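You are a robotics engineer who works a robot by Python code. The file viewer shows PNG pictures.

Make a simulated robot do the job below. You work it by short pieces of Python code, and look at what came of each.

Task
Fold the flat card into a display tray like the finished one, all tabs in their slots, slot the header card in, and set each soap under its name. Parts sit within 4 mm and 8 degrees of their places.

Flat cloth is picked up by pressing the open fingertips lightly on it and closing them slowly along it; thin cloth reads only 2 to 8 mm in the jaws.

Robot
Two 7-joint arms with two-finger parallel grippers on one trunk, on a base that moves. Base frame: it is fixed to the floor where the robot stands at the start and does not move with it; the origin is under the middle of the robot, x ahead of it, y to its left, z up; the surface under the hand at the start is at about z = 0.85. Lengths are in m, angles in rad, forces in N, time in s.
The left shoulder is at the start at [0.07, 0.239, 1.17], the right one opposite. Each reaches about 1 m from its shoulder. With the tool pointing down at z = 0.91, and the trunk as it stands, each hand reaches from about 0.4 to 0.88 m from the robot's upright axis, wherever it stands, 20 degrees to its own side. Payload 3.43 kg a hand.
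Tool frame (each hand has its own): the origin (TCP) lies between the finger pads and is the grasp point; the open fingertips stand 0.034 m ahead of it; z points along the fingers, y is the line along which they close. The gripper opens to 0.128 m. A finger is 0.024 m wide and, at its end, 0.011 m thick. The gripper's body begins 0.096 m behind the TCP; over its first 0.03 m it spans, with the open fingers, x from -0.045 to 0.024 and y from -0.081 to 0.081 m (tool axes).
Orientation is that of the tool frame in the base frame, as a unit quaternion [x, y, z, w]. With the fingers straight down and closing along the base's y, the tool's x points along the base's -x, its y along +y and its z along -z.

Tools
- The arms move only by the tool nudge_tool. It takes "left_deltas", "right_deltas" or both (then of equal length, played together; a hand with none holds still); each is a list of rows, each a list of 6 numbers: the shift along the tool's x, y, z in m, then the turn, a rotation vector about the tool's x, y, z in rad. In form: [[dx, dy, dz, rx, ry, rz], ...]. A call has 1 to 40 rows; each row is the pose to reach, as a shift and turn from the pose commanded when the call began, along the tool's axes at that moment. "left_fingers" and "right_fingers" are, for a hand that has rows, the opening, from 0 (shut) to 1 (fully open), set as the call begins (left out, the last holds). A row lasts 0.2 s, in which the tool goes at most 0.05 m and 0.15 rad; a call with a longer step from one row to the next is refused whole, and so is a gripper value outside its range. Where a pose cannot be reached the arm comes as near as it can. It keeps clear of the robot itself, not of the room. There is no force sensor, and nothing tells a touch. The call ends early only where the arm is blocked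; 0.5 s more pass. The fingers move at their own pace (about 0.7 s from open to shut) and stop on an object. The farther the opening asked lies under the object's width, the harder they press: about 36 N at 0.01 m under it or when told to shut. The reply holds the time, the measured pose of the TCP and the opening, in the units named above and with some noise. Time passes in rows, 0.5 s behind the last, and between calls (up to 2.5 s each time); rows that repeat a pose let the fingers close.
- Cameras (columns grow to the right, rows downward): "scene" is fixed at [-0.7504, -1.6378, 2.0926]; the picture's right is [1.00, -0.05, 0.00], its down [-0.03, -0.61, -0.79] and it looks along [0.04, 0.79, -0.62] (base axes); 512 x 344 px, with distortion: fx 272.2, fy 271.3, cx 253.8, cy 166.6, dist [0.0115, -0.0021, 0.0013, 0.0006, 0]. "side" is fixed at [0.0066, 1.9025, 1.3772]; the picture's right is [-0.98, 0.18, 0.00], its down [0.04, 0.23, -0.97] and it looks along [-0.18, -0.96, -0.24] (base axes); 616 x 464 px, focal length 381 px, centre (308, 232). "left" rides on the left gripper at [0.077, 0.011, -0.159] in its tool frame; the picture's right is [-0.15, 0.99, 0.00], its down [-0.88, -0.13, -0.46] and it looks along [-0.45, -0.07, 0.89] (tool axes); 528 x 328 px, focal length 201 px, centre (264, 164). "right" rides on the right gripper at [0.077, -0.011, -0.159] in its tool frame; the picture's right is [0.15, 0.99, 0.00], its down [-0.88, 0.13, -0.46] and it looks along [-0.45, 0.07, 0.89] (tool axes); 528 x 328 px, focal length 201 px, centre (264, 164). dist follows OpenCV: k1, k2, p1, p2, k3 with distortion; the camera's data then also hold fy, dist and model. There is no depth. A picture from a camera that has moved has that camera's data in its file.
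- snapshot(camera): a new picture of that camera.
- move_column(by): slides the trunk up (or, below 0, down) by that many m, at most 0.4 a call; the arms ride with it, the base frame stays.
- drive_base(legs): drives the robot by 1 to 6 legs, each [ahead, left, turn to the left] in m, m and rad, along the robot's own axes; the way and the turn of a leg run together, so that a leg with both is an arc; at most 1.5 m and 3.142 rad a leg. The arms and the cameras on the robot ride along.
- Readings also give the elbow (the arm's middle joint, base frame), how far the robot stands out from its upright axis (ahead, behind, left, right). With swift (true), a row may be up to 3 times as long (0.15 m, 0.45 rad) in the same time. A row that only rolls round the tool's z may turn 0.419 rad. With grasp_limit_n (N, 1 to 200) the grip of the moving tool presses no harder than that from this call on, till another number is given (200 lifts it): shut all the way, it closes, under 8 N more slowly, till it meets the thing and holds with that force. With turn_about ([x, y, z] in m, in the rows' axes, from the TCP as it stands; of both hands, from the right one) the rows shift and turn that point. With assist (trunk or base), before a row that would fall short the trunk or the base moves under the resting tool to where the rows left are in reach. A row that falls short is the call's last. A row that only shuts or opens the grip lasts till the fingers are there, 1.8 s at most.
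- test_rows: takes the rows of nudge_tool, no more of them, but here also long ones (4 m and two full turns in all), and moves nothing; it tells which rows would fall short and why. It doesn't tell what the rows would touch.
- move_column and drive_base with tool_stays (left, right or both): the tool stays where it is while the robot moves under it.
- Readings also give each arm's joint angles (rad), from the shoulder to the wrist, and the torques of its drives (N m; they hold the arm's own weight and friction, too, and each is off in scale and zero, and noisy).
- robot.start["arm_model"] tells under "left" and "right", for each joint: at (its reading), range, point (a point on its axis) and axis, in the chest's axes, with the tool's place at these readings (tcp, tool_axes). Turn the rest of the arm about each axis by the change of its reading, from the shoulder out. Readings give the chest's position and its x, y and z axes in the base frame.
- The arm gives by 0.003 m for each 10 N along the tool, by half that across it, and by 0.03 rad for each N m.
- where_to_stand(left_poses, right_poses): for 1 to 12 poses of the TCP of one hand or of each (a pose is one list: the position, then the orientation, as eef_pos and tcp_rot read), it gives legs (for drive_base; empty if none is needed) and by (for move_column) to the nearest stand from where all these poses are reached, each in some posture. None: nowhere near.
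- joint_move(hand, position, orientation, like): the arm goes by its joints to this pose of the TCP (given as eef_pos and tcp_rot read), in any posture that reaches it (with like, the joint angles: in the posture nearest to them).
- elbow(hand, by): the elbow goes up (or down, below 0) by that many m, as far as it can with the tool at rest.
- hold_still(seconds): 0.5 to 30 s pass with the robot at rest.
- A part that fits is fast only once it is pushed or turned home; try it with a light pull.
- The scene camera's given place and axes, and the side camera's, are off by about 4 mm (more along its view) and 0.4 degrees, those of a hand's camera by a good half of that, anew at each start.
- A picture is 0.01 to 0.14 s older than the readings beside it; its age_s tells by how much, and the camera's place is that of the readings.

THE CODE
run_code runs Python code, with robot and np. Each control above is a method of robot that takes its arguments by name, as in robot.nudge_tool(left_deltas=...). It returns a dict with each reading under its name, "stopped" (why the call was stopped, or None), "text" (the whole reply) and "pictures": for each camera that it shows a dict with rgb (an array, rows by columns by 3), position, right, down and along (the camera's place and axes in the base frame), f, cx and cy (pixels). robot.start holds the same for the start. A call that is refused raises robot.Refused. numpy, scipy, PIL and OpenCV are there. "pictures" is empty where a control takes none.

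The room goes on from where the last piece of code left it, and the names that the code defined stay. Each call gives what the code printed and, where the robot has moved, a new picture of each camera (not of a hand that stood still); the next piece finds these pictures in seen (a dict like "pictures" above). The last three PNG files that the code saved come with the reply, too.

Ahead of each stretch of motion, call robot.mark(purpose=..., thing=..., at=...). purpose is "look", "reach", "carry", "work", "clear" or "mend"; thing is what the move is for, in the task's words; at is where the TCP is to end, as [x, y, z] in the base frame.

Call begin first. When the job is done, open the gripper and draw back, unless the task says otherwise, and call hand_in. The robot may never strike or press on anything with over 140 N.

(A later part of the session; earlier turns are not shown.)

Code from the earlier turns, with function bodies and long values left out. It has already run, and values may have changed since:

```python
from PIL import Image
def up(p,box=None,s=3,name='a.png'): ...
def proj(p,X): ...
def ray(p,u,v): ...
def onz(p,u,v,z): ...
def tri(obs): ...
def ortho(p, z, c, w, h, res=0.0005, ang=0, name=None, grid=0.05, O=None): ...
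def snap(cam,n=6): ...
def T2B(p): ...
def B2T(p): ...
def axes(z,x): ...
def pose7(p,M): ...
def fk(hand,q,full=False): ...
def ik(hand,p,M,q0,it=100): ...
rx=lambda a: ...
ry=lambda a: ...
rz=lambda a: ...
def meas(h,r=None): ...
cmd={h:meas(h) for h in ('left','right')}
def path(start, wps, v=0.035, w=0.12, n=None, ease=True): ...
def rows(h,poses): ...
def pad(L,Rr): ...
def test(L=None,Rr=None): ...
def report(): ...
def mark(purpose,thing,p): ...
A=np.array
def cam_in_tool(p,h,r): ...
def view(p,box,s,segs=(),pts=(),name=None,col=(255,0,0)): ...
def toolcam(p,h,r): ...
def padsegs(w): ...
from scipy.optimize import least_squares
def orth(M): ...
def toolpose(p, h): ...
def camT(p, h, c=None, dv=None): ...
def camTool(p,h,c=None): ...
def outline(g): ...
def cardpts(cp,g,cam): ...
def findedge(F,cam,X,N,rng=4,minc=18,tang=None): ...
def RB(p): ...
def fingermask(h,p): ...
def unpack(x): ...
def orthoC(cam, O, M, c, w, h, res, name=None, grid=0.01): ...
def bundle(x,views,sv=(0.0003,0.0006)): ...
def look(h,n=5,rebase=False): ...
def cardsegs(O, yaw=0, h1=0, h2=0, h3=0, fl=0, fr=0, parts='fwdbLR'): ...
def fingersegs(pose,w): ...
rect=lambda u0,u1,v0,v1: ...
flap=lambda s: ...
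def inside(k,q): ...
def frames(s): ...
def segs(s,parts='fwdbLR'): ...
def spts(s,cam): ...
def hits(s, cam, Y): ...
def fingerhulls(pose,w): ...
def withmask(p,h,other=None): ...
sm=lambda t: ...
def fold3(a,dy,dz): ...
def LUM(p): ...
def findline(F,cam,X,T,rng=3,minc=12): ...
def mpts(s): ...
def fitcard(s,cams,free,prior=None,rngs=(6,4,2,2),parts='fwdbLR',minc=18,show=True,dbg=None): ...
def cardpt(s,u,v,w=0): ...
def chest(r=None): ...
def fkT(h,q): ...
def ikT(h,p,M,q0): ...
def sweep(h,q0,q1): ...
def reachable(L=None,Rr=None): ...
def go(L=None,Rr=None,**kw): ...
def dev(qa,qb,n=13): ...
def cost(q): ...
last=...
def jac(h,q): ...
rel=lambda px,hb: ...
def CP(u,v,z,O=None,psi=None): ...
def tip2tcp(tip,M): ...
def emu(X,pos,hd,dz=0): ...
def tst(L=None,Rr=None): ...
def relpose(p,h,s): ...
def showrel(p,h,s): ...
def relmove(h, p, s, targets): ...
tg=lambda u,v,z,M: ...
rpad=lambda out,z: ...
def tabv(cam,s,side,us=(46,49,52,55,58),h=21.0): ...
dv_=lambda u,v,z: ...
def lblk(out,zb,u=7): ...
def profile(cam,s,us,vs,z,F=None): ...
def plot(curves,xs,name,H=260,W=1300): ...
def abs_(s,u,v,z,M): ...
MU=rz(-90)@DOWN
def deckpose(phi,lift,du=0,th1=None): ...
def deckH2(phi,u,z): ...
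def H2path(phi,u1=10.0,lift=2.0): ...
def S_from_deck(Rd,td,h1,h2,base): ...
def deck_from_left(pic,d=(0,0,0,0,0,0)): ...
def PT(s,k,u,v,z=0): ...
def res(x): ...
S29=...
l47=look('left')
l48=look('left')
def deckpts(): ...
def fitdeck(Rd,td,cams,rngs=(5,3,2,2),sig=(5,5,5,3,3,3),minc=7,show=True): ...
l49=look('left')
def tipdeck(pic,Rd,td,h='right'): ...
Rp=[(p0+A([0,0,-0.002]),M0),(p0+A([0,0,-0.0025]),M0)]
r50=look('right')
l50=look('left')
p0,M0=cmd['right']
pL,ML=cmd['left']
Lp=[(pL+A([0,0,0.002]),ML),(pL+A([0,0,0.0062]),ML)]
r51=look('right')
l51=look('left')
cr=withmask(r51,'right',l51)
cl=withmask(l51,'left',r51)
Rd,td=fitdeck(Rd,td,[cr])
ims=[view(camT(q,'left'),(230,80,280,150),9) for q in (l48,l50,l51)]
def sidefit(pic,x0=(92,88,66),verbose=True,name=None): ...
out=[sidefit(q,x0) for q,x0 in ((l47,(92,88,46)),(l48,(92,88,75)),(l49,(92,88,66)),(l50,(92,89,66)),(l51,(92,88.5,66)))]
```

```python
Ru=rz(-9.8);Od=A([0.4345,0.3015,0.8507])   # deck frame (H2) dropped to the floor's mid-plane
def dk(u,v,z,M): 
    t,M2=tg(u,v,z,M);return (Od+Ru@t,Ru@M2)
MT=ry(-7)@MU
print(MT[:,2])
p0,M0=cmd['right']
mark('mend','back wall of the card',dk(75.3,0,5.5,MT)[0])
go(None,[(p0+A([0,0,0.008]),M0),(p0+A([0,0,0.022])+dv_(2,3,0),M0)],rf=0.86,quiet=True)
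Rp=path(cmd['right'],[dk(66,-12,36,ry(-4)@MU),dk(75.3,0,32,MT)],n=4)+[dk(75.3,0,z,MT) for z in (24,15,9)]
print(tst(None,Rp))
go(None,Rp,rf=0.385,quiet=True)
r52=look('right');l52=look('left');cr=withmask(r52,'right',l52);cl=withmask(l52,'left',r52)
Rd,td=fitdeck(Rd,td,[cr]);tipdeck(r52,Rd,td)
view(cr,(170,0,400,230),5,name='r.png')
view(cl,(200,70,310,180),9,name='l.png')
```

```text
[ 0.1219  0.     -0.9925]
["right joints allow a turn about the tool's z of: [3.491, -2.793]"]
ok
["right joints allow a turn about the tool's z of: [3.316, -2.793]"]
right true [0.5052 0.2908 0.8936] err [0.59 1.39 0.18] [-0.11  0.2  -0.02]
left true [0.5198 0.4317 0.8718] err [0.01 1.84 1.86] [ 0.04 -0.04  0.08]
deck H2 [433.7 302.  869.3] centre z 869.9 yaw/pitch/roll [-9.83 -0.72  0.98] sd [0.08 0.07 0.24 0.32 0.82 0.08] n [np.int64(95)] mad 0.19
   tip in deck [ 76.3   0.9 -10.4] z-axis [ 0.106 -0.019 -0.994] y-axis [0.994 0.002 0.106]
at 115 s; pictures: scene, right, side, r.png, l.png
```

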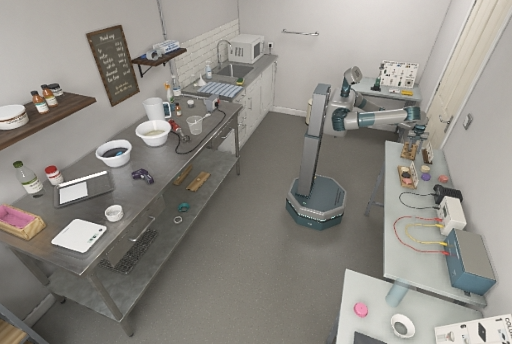

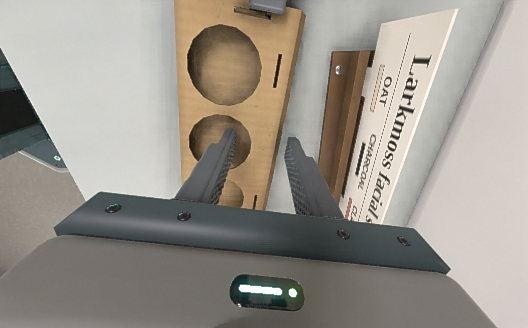

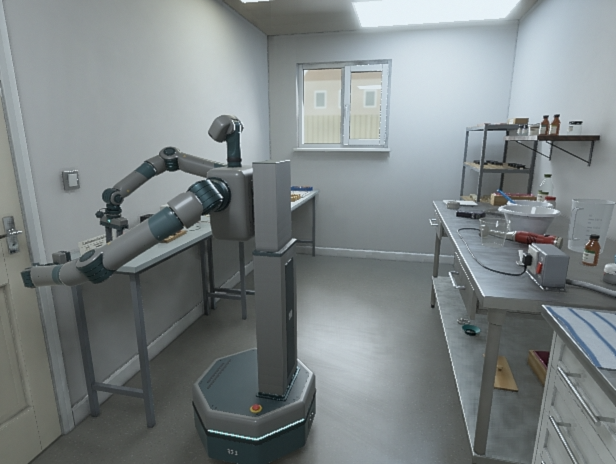

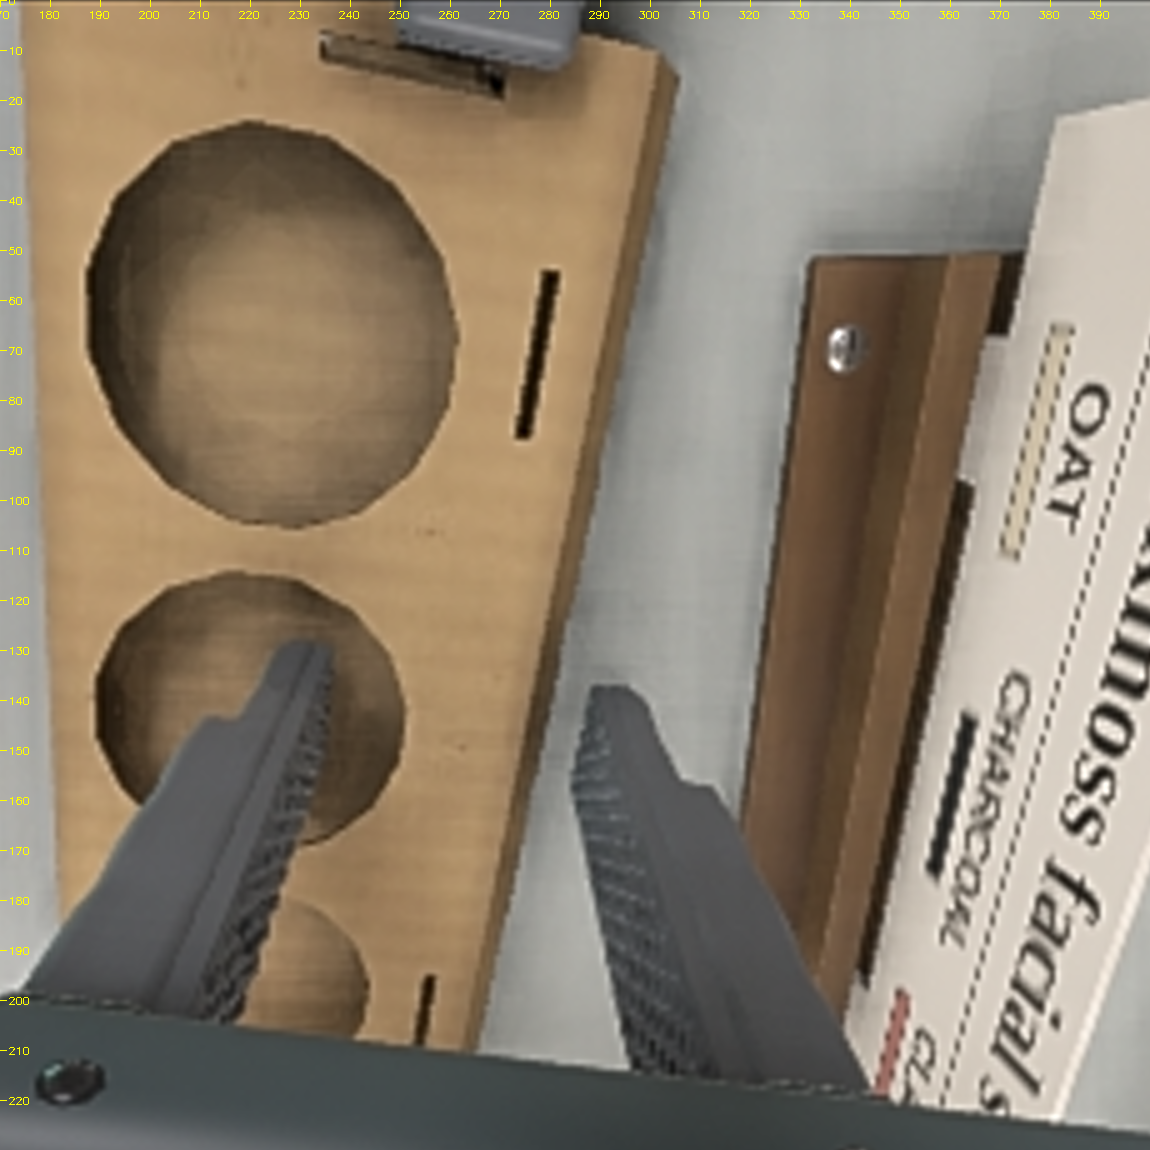

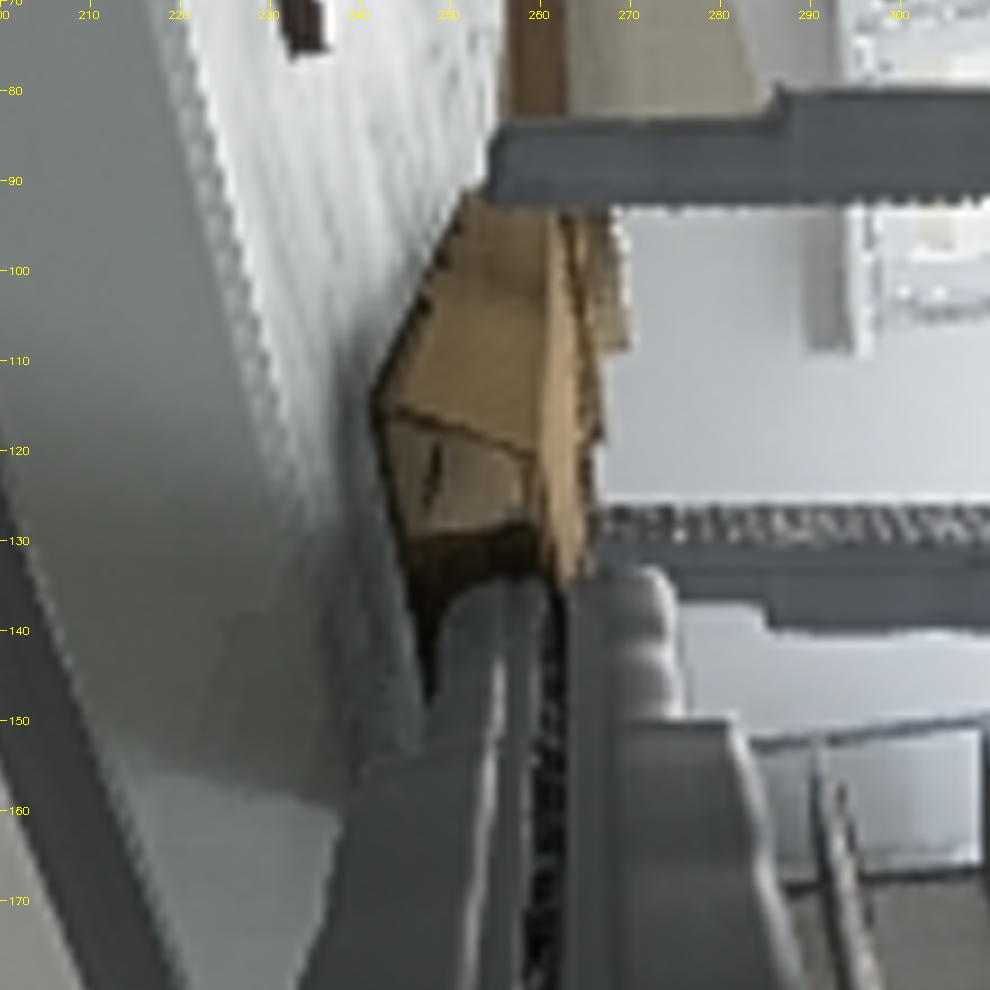

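```python
pL,ML=cmd['left']
Rp=[dk(74.6,0,z,MT) for z in (5,1.5,-1)]
mark('mend','back wall of the card',Rp[-1][0])
go([(pL,ML),(pL,ML),(pL+A([0,0,0.001]),ML)],Rp)
r53=look('right');l53=look('left');cr=withmask(r53,'right',l53);cl=withmask(l53,'left',r53)
Rd,td=fitdeck(Rd,td,[cr]);tipdeck(r53,Rd,td)
s,im=sidefit(l53,(93,87,63))
Image.fromarray(np.hstack([im,view(cl,(230,80,280,150),9)])).save('l.png')
```

```text
["left joints allow a turn about the tool's z of: [6.109, -0.175]", "right joints allow a turn about the tool's z of: [3.316, -2.793]"]
left p [0.5205 0.431  0.8708] err mm [ 0.7  1.1 -0.2] rot err deg [ 0.37 -0.48  0.16] w 0.0013
    q [0.902, 0.628, -0.976, 0.923, 2.618, -1.527, 2.951] tq [34.43, 7.14, 8.89, 8.19, 2.02, -0.41, -0.33] elbow [0.2245 0.7004 0.959 ]
right p [0.5054 0.2907 0.8901] err mm [1.5 1.2 6.7] rot err deg [ 0.17  0.57 -0.1 ] w 0.0489
    q [1.88, -0.024, -2.185, 1.401, -1.23, 1.03, -0.143] tq [22.24, 2.82, 3.72, -3.01, -0.27, -0.63, -0.12] elbow [0.3354 0.0233 1.2846]
right true [0.5046 0.2916 0.8901] err [0.66 2.12 6.61] [ 0.07  0.63 -0.06]
left true [0.5203 0.4306 0.8722] err [0.44 0.68 1.22] [ 0.51 -0.53  0.08]
deck H2 [434.1 302.9 868. ] centre z 868.7 yaw/pitch/roll [-9.88 -0.82  0.5 ] sd [0.08 0.07 0.25 0.36 0.93 0.09] n [np.int64(95)] mad 0.2
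   tip in deck [ 75.    0.9 -12.9] z-axis [ 0.097 -0.009 -0.995] y-axis [0.995 0.001 0.097]
h1,h2,h3 [94.3 86.  62.8] d [-0.9  0.   0. ] H3 u,z [88.93 17.33] tip [97.09  1.28] [np.int64(8), np.int64(3), np.int64(8), np.int64(7)]
at 116 s; pictures: scene, side, l.png
```

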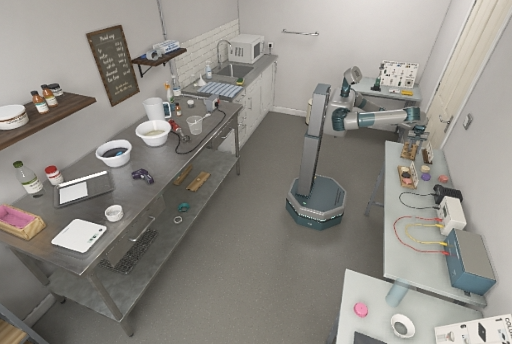

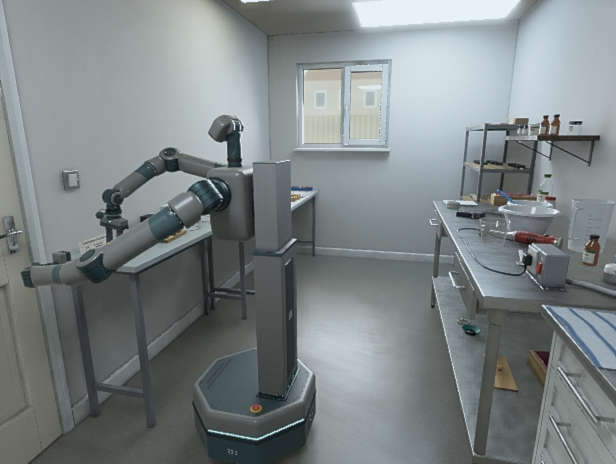

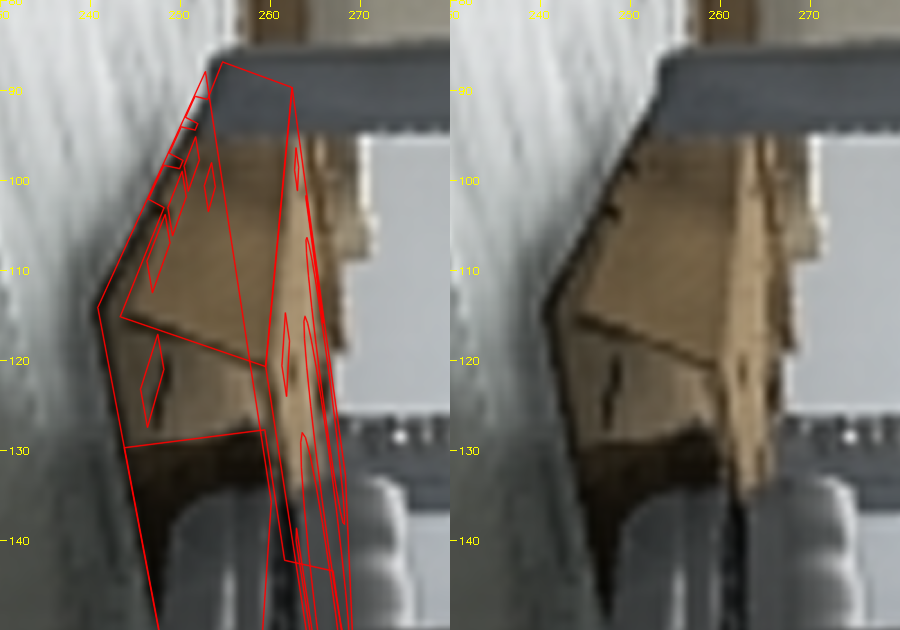

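```python
pL,ML=cmd['left']
Rp=[dk(74.6,0,z,MT) for z in (-3,-4.5)]
mark('mend','back wall of the card',Rp[-1][0])
go([(pL,ML),(pL+A([0,0,0.0005]),ML)],Rp)
r54=look('right');l54=look('left');cr=withmask(r54,'right',l54);cl=withmask(l54,'left',r54)
Rd,td=fitdeck(Rd,td,[cr]);tipdeck(r54,Rd,td)
s,im=sidefit(l54,(93,86.5,63))
Image.fromarray(np.hstack([im,view(cl,(230,80,280,150),9)])).save('l.png')
```

```text
["left joints allow a turn about the tool's z of: [6.109, -0.175]", "right joints allow a turn about the tool's z of: [3.316, -2.793]"]
left p [0.5203 0.4312 0.8706] err mm [ 0.5  1.3 -0.9] rot err deg [ 0.57 -0.79  0.16] w 0.0014
    q [0.902, 0.628, -0.976, 0.923, 2.616, -1.527, 2.948] tq [36.54, 4.55, 9.97, 9.44, 2.52, -0.41, -0.18] elbow [0.225  0.6995 0.9577]
right p [0.5042 0.2901 0.8894] err mm [0.3 0.6 9.5] rot err deg [0.14 0.73 0.05] w 0.0489
    q [1.876, -0.024, -2.183, 1.396, -1.229, 1.031, -0.148] tq [18.4, 1.56, 2.79, -2.18, -0.37, -1.01, -0.16] elbow [0.3368 0.0254 1.2787]
right true [0.5041 0.2905 0.8896] err [0.2  0.95 9.64] [ 0.11  0.74 -0.1 ]
left true [0.5194 0.4314 0.8721] err [-0.45  1.53  0.61] [ 0.53 -0.79  0.05]
deck H2 [433.4 301.9 867.6] centre z 868.9 yaw/pitch/roll [-9.91 -1.68  0.39] sd [0.09 0.08 0.25 0.34 0.81 0.1 ] n [np.int64(95)] mad 0.18
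   tip in deck [ 75.    0.8 -14. ] z-axis [ 0.08  -0.007 -0.997] y-axis [0.997 0.001 0.08 ]
h1,h2,h3 [93.1 86.6 62.3] d [-0.7 -0.  -0.1] H3 u,z [88.55 18.26] tip [97.    2.37] [np.int64(8), np.int64(4), np.int64(8), np.int64(7)]
at 117 s; pictures: scene, side, l.png
```

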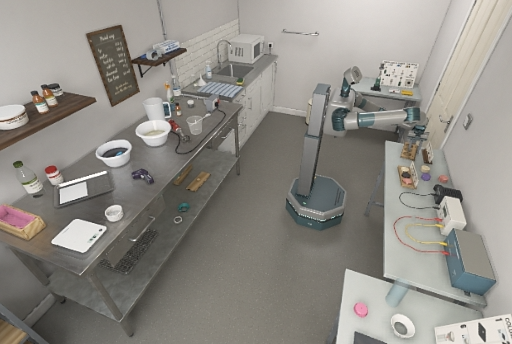

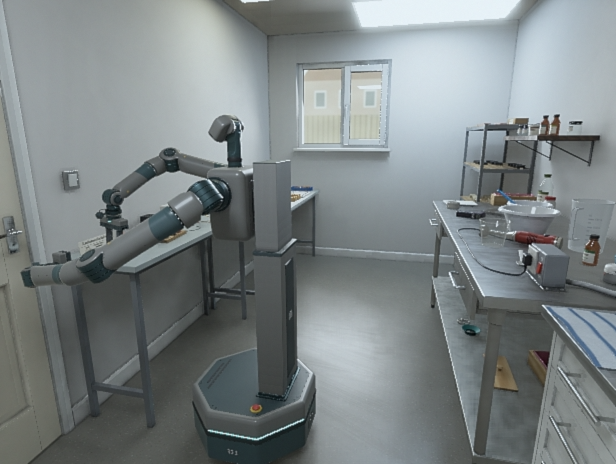

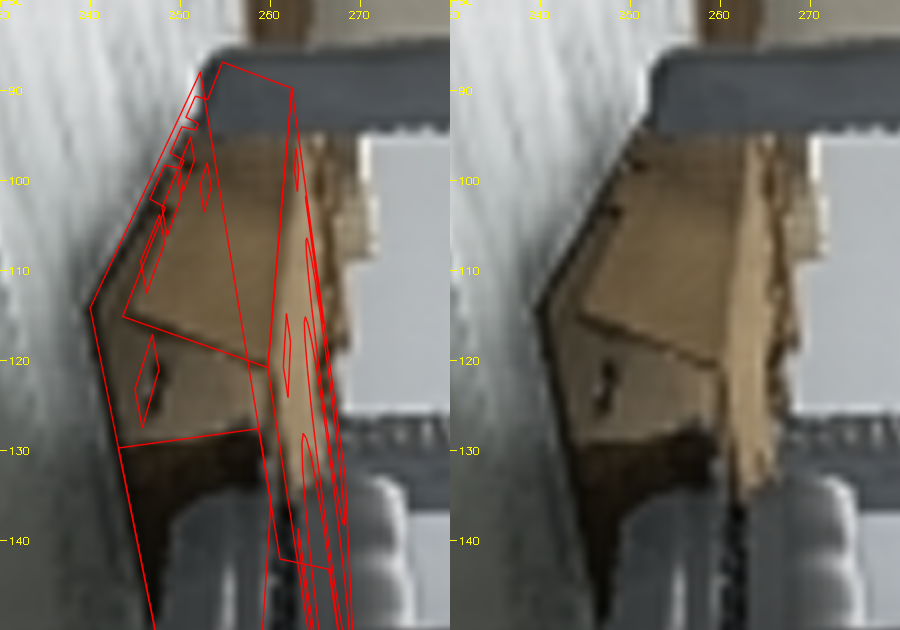

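```python
p0,M0=cmd['right']
mark('work','back wall of the card',dk(74.3,0,6.5,MU)[0])
go(None,[(p0,M0)],rf=0.25,grasp_limit_n=18,quiet=True)
l55=look('left');s,im1=sidefit(l55,(93,86.6,75));print(last['right_width'])
pL,ML=cmd['left']
if s['h3']>69:
    Rp=[dk(74.5,0,0,ry(-6)@MU),dk(74.3,0,5,ry(-3)@MU),dk(74.3,0,6.5,ry(1)@MU)]
    go([(pL+A([0,0,-z]),ML) for z in (0.001,0.002,0.003)],Rp)
r56=look('right');l56=look('left');cr=withmask(r56,'right',l56);cl=withmask(l56,'left',r56)
Rd,td=fitdeck(Rd,td,[cr]);tipdeck(r56,Rd,td)
s,im=sidefit(l56,(93,86.5,s['h3']))
Image.fromarray(np.hstack([im1,im,view(cl,(230,80,280,150),9)])).save('l.png')
```

```text
["right joints allow a turn about the tool's z of: [3.316, -2.793]"]
left true [0.5201 0.4315 0.8736] err [0.32 1.63 2.15] [ 0.56 -0.89 -0.05]
h1,h2,h3 [101.   76.8  89.4] d [-1.4 -0.1 -0.2] H3 u,z [90.92 20.84] tip [91.8   2.86] [np.int64(8), np.int64(3), np.int64(8), np.int64(4)]
0.034
["left joints allow a turn about the tool's z of: [6.109, -0.175]", "right joints allow a turn about the tool's z of: [3.491, -2.618]"]
left p [0.5202 0.4313 0.8712] err mm [0.4 1.4 2.7] rot err deg [ 0.13  0.06 -0.27] w 0.0015
    q [0.906, 0.621, -0.976, 0.911, 2.621, -1.541, 2.957] tq [29.82, 4.46, 4.9, 6.27, 0.56, 0.33, -0.61] elbow [0.2276 0.6964 0.9596]
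right p [0.5086 0.2874 0.8885] err mm [ 0.3 -1.3 -2.7] rot err deg [ 0.12 -0.05 -0.06] w 0.0315
    q [1.817, -0.012, -2.126, 1.272, -1.117, 1.14, -0.298] tq [30.41, 3.1, 8.27, -3.5, 0.35, -0.45, -0.15] elbow [0.3408 0.0174 1.2582]
right true [0.5086 0.2916 0.8891] err [ 0.26  2.83 -2.07] [ 0.08  0.06 -0.32]
left true [0.5206 0.4297 0.8725] err [ 0.77 -0.2   4.03] [ 0.1   0.03 -0.3 ]
deck H2 [432.5 304.7 871.1] centre z 871.7 yaw/pitch/roll [-10.58  -0.74  -0.65] sd [0.1  0.08 0.45 0.29 0.73 0.1 ] n [np.int64(88)] mad 0.16
   tip in deck [ 76.3   1.3 -16.9] z-axis [-0.032  0.013 -0.999] y-axis [ 0.999  0.008 -0.032]
h1,h2,h3 [125.5  51.5  94.1] d [0.  0.1 0.1] H3 u,z [97.8  19.21] tip [97.46  1.21] [np.int64(8), np.int64(5), np.int64(5), np.int64(1)]
at 120 s; pictures: scene, right, side, l.png
```

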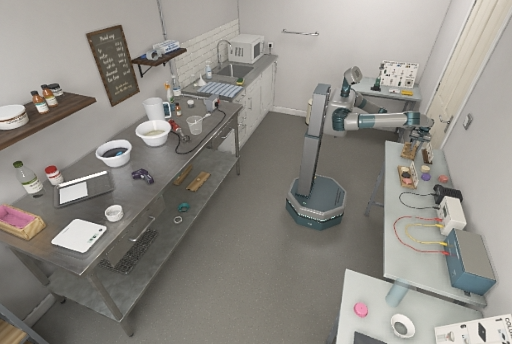

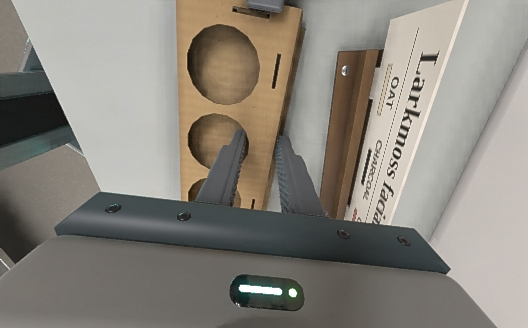

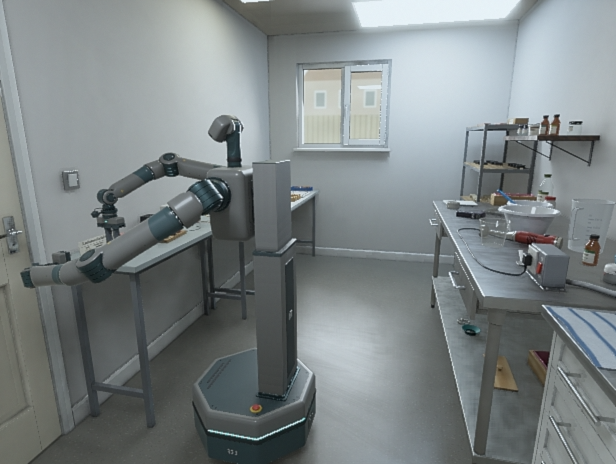

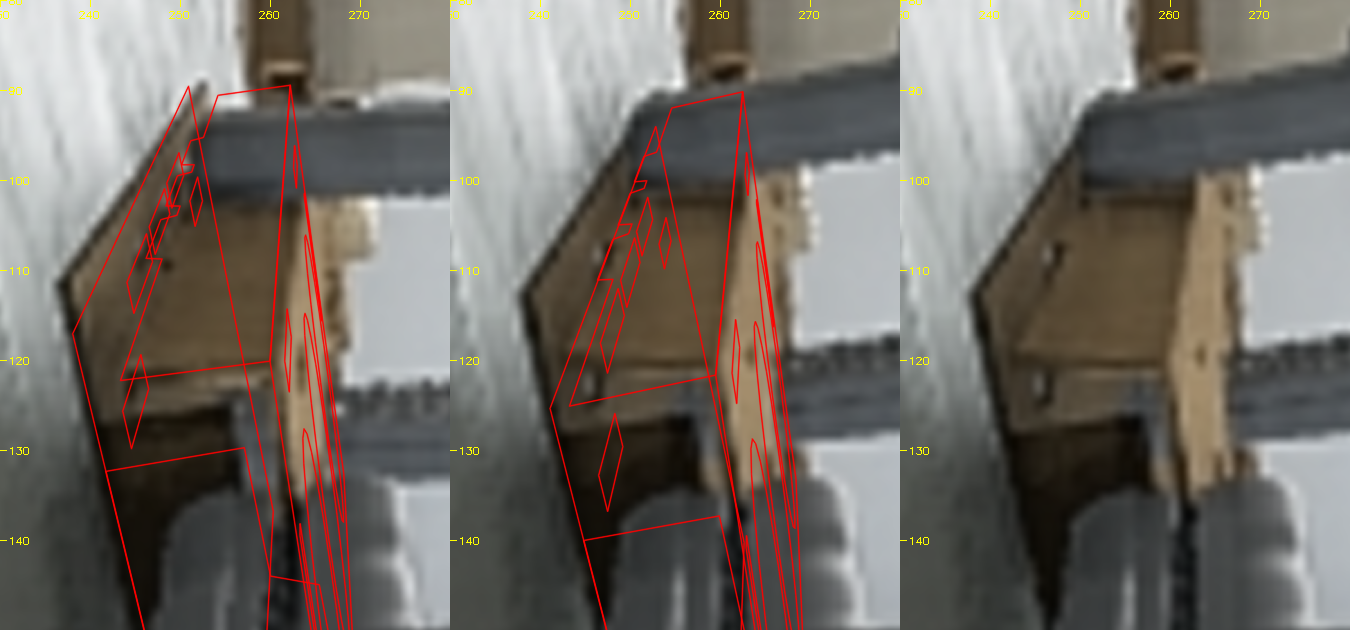

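```python
s,im=sidefit(l56,(86,92.3,79))
s1,im1=sidefit(l55,(83,94.3,79))
Image.fromarray(np.hstack([im1,im,view(cl,(230,80,280,150),9)])).save('l.png')
view(cr,(170,0,330,220),5,segs(S_from_deck(Rd,td,s['h1'],s['h2'],s),'dfL'),name='r.png')
view(cr,(215,0,315,50),12,name='r2.png')
```

```text
h1,h2,h3 [88.  91.1 81.5] d [-1.2  0.   0.1] H3 u,z [86.96 19.22] tip [89.91  1.46] [np.int64(8), np.int64(5), np.int64(8), np.int64(7)]
h1,h2,h3 [83.6 94.4 89.4] d [-1.4 -0.1 -0.2] H3 u,z [85.56 20.72] tip [86.36  2.74] [np.int64(8), np.int64(3), np.int64(8), np.int64(7)]
at 120 s; pictures: l.png, r.png, r2.png
```

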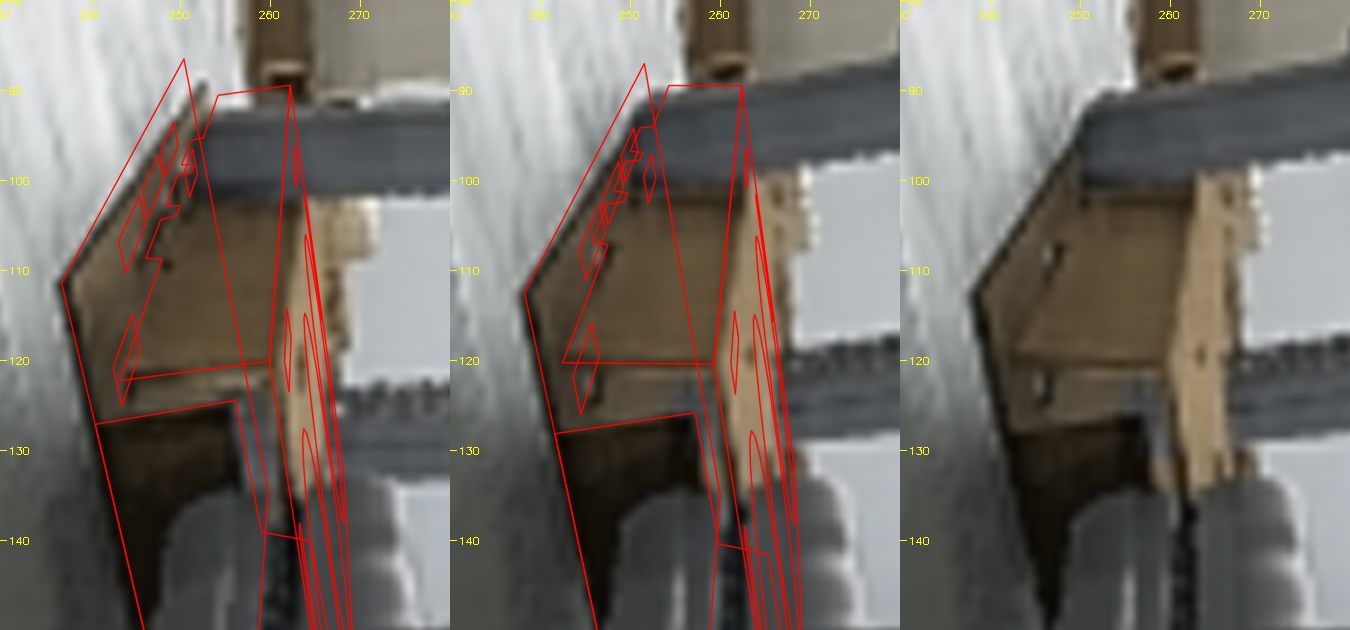

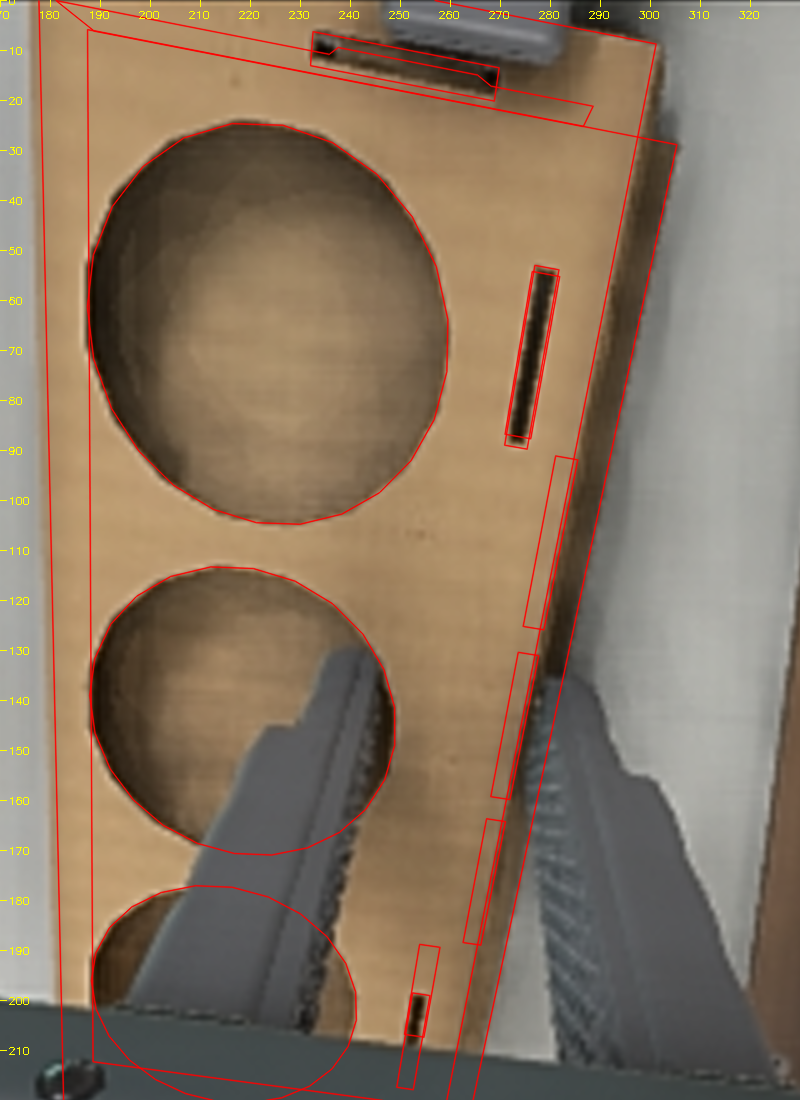

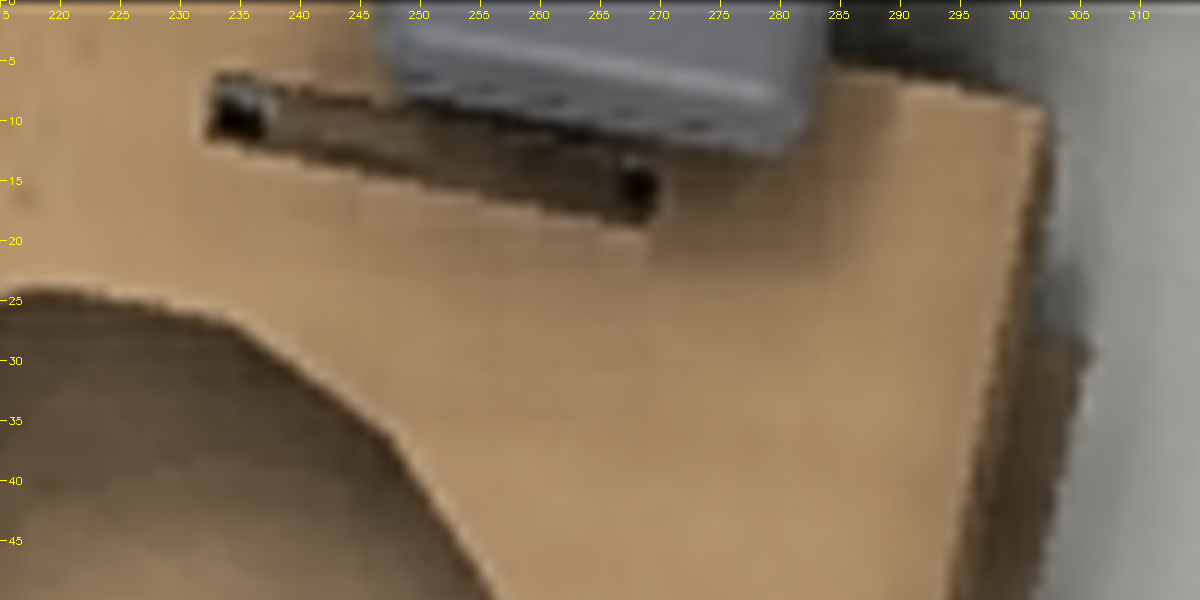

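```python
p0,M0=cmd['right'];pL,ML=cmd['left']
M1=dk(0,0,0,MU)[1]
Rp=[(p0+A([0,0,-z]),M0) for z in (0.0005,0.002,0.005,0.007)]
Lp=[(pL+A([0,0,-z]),ML) for z in (0.0,0.001,0.003,0.004)]
mark('work','back wall of the card',Rp[-1][0])
go(Lp,Rp,rf=0.15,grasp_limit_n=14)
r57=look('right');l57=look('left');cr=withmask(r57,'right',l57);cl=withmask(l57,'left',r57)
Rd,td=fitdeck(Rd,td-A([0,0,0.002]),[cr]);tipdeck(r57,Rd,td)
s,im=sidefit(l57,(88,92,88))
Image.fromarray(np.hstack([im,view(cl,(230,80,280,150),9)])).save('l.png')
view(cr,(170,0,330,220),5,name='r.png')
```

```text
["left joints allow a turn about the tool's z of: [6.109, -0.175]", "right joints allow a turn about the tool's z of: [3.491, -2.618]"]
left p [0.52   0.43   0.8698] err mm [0.2 0.1 5.3] rot err deg [-0.32 -0.17  0.24] w 0.0016
    q [0.899, 0.618, -0.97, 0.904, 2.625, -1.538, 2.946] tq [24.08, 5.6, 2.75, 5.25, -0.36, -0.16, -0.42] elbow [0.2273 0.6954 0.9555]
right p [0.5076 0.2891 0.8877] err mm [-0.7  0.4  3.5] rot err deg [ 0.23 -0.28 -0.06] w 0.0258
    q [1.815, -0.009, -2.128, 1.278, -1.126, 1.129, -0.293] tq [27.1, 3.87, 4.7, -4.34, -0.29, 0.23, -0.09] elbow [0.3398 0.0227 1.2557]
right true [0.5079 0.2904 0.8874] err [-0.45  1.63  3.19] [ 0.32 -0.28 -0.28]
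left true [0.5197 0.4311 0.8702] err [-0.1   1.19  5.74] [-0.29 -0.3   0.03]
deck H2 [432.9 302.9 868.5] centre z 869.5 yaw/pitch/roll [-10.24  -1.3   -0.3 ] sd [0.09 0.07 0.41 0.25 0.79 0.09] n [np.int64(87)] mad 0.15
   tip in deck [ 75.2   1.3 -16.9] z-axis [-0.036  0.012 -0.999] y-axis [ 0.999  0.003 -0.036]
h1,h2,h3 [90.7 88.8 96.1] d [-1.4  0.  -0. ] H3 u,z [87.82 18.49] tip [86.04  0.58] [np.int64(8), np.int64(5), np.int64(8), np.int64(7)]
at 121 s; pictures: scene, right, side, l.png, r.png
```

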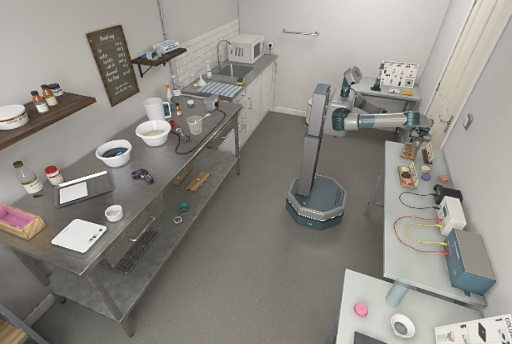

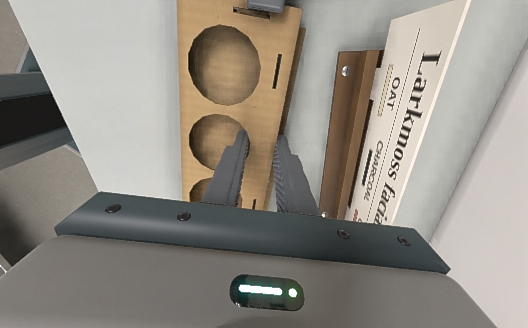

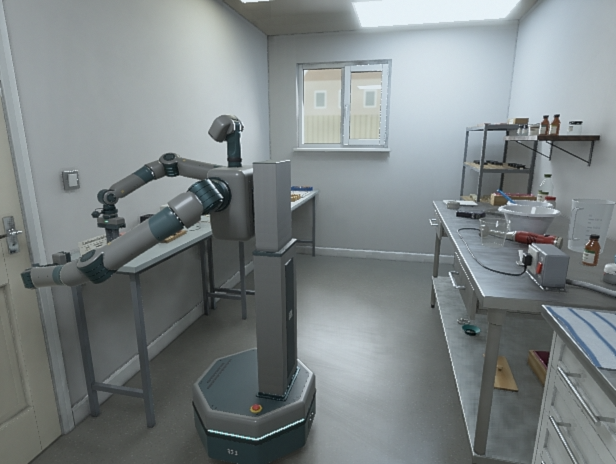

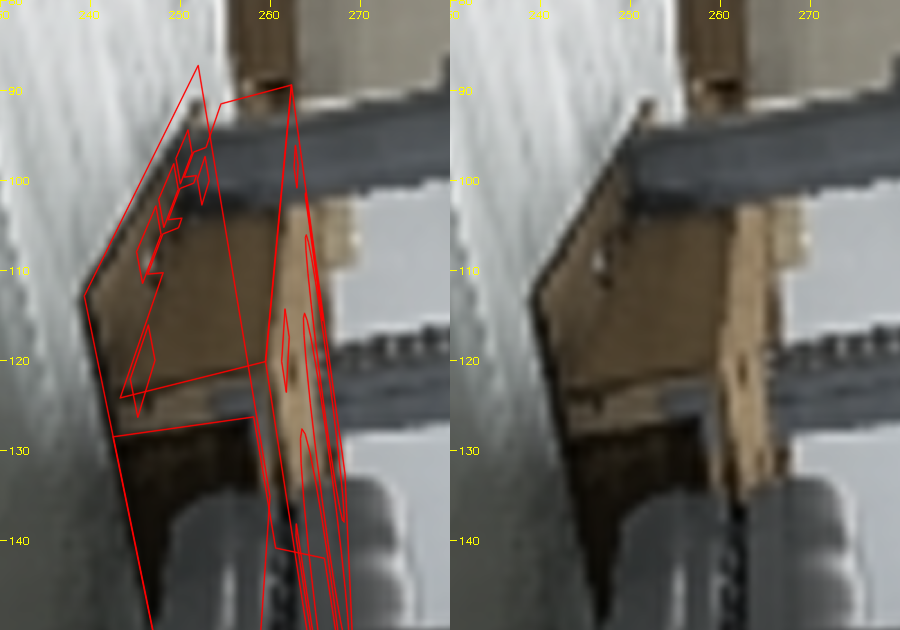

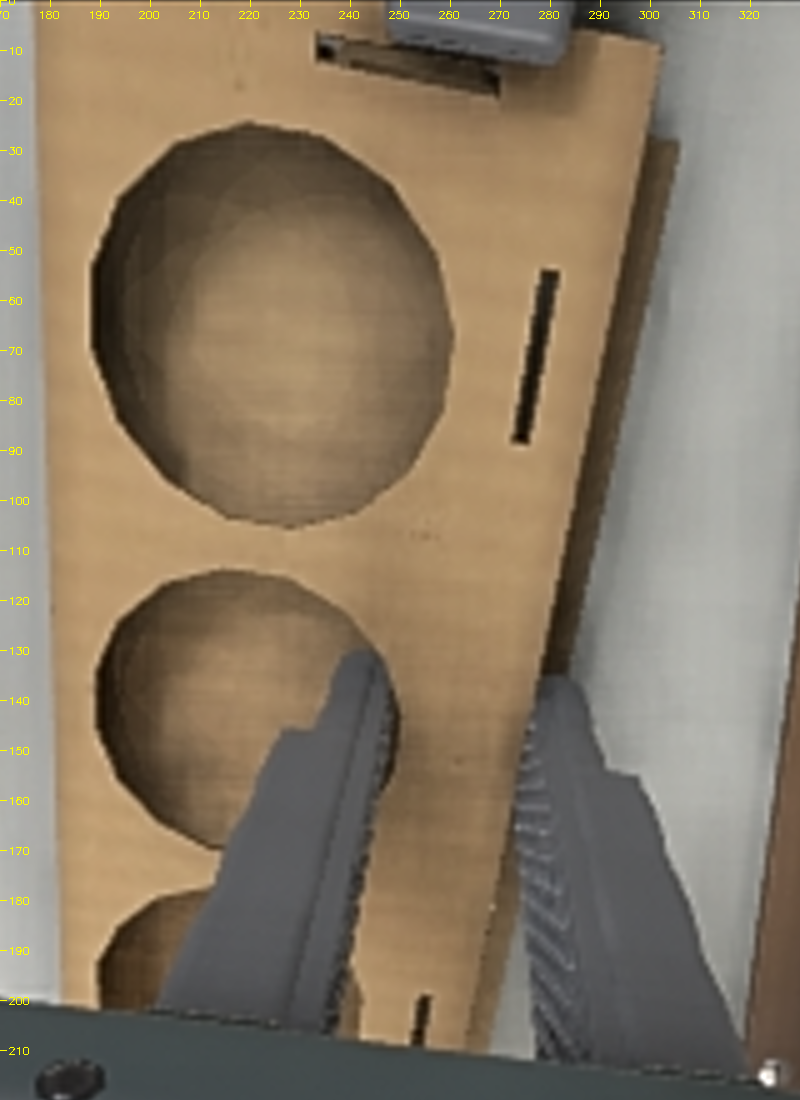

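```python
p0,M0=cmd['right'];pL,ML=cmd['left']
Rp=[(p0+A([0,0,z]),M0) for z in (0.0,0.002,0.006,0.010)]
Lp=[(pL+A([0,0,-z]),ML) for z in (0.0,0.001,0.0025,0.0035)]
mark('work','deck of the card',Lp[-1][0])
go(Lp,Rp,rf=0.33)
r58=look('right');l58=look('left');cr=withmask(r58,'right',l58);cl=withmask(l58,'left',r58)
Rd,td=fitdeck(Rd,td-A([0,0,0.001]),[cr]);tipdeck(r58,Rd,td)
s,im=sidefit(l58,(90,90.5,88))
Image.fromarray(np.hstack([im,view(cl,(230,80,280,150),9)])).save('l.png')
view(cr,(170,0,330,220),5,name='r.png')
```

```text
["left joints allow a turn about the tool's z of: [6.109, -0.175]", "right joints allow a turn about the tool's z of: [3.491, -2.618]"]
left p [0.5198 0.4305 0.8699] err mm [-0.   0.6  8.9] rot err deg [-0.94 -0.49  0.17] w 0.0016
    q [0.895, 0.613, -0.967, 0.895, 2.627, -1.545, 2.932] tq [21.83, 3.44, -0.56, 3.57, -1.38, 0.78, -0.28] elbow [0.2266 0.6956 0.954 ]
right p [0.5065 0.2881 0.8943] err mm [-1.8 -0.7  0.1] rot err deg [ 0.01  0.18 -0.21] w 0.0418
    q [1.822, -0.009, -2.121, 1.274, -1.115, 1.147, -0.298] tq [30.82, 4.22, 7.46, -4.38, 0.03, -0.24, -0.16] elbow [0.3418 0.0211 1.2612]
right true [0.5074 0.2916 0.8932] err [-0.9   2.89 -1.03] [ 0.05  0.02 -0.25]
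left true [0.5201 0.4309 0.8688] err [0.24 0.95 7.87] [-0.9  -0.61  0.16]
deck H2 [433.8 304.4 866.4] centre z 867.7 yaw/pitch/roll [-10.31  -1.76   0.03] sd [0.09 0.07 0.28 0.32 0.55 0.1 ] n [np.int64(95)] mad 0.19
   tip in deck [73.8  0.6 -9.5] z-axis [-0.049  0.    -0.999] y-axis [ 0.999  0.005 -0.049]
h1,h2,h3 [88.5 91.  92.4] d [-0.9 -0.  -0.1] H3 u,z [87.14 18.45] tip [86.52  0.46] [np.int64(8), np.int64(2), np.int64(8), np.int64(7)]
at 123 s; pictures: scene, right, side, l.png, r.png
```

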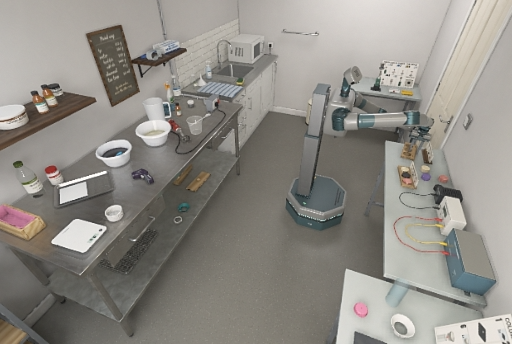

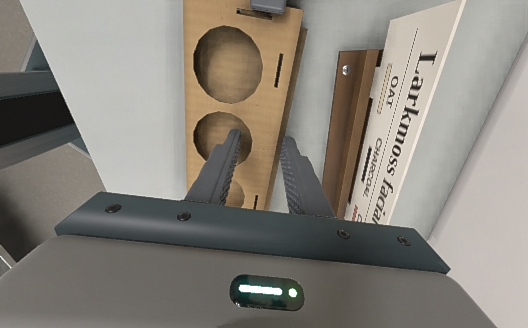

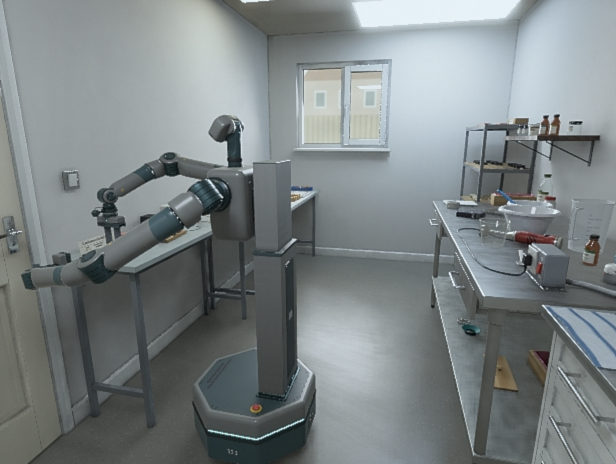

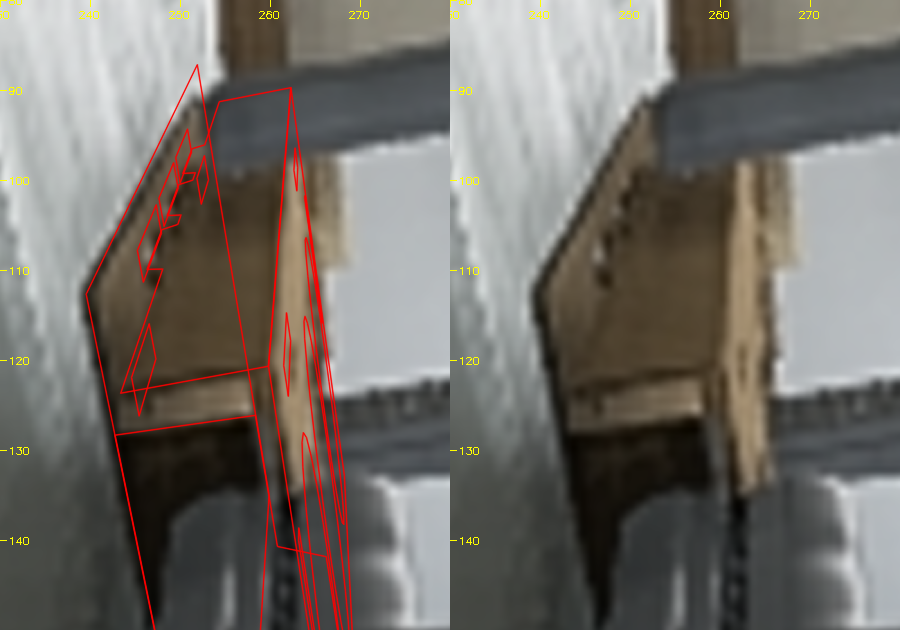

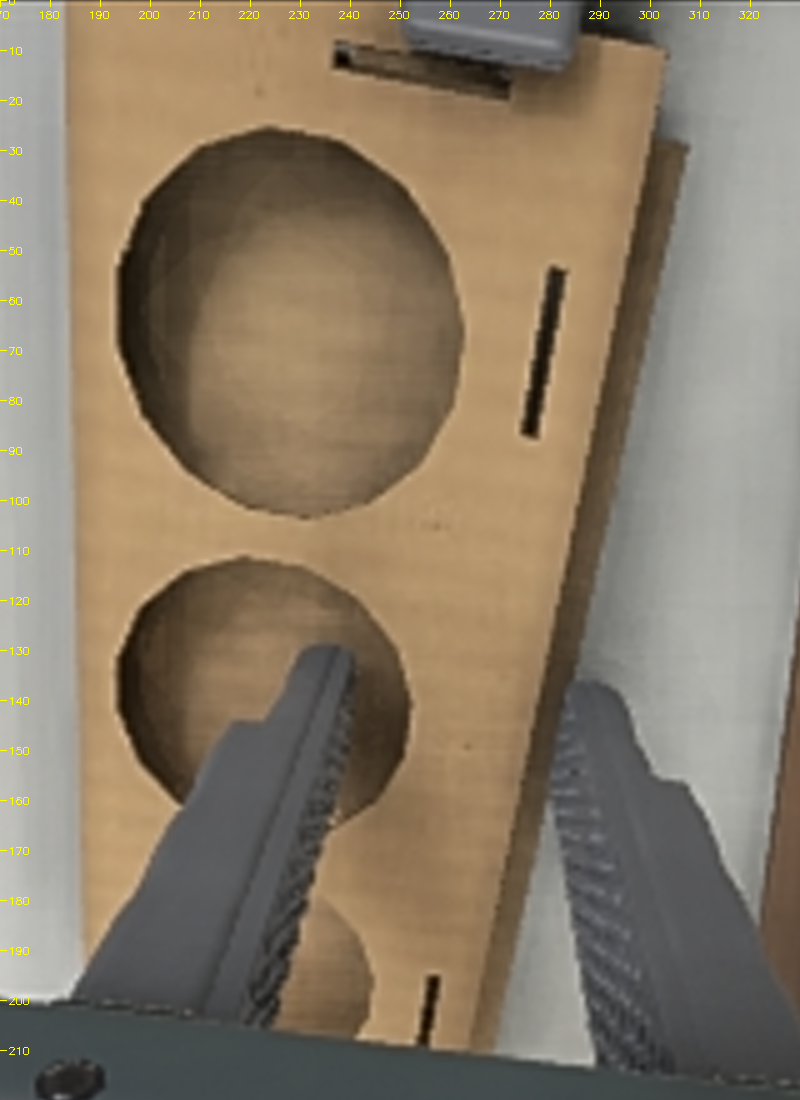

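```python
pL,ML=cmd['left']
Lp=[(pL+A([0,0,z]),ML) for z in (0.005,0.0095)]
mark('work','deck of the card',Lp[-1][0])
go(Lp,None)
l59=look('left');r59=look('right');cr=withmask(r59,'right',l59);cl=withmask(l59,'left',r59)
Rd,td=fitdeck(Rd,td,[cr]);tipdeck(r59,Rd,td)
s,im=sidefit(l59,(88.5,91,90))
Image.fromarray(np.hstack([view(camT(l58,'left'),(232,85,272,135),15),view(cl,(232,85,272,135),15)])).save('l.png')
```

```text
["left joints allow a turn about the tool's z of: [6.109, -0.175]"]
left p [0.5192 0.4297 0.8726] err mm [-0.6 -0.2  2.1] rot err deg [ 0.15 -0.02  0.16] w 0.0015
    q [0.899, 0.628, -0.969, 0.932, 2.618, -1.522, 2.962] tq [30.03, 6.05, 5.67, 7.49, 0.76, 0.17, -0.52] elbow [0.2249 0.6994 0.9596]
right p [0.5075 0.2879 0.8933] err mm [-0.8 -0.8 -0.9] rot err deg [ 0.03  0.02 -0.32] w 0.0418
    q [1.824, -0.007, -2.121, 1.279, -1.115, 1.147, -0.295] tq [31.51, 3.41, 7.26, -4.19, -0.06, -0.44, -0.09] elbow [0.3413 0.0194 1.2604]
left true [0.5195 0.4281 0.8729] err [-0.28 -1.76  2.41] [ 0.23 -0.02  0.13]
right true [0.5089 0.2897 0.8942] err [0.64 0.9  0.01] [ 0.03  0.06 -0.2 ]
deck H2 [434.8 301.8 870.3] centre z 870.8 yaw/pitch/roll [-10.22  -0.62   0.79] sd [0.09 0.07 0.28 0.31 0.56 0.1 ] n [np.int64(93)] mad 0.16
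   tip in deck [ 74.4   1.  -10.9] z-axis [-0.029 -0.014 -0.999] y-axis [ 1.     0.003 -0.029]
h1,h2,h3 [90.5 89.1 89. ] d [-1.6  0.   0. ] H3 u,z [87.76 18.37] tip [88.19  0.38] [np.int64(8), np.int64(3), np.int64(8), np.int64(7)]
at 124 s; pictures: scene, left, side, l.png
```

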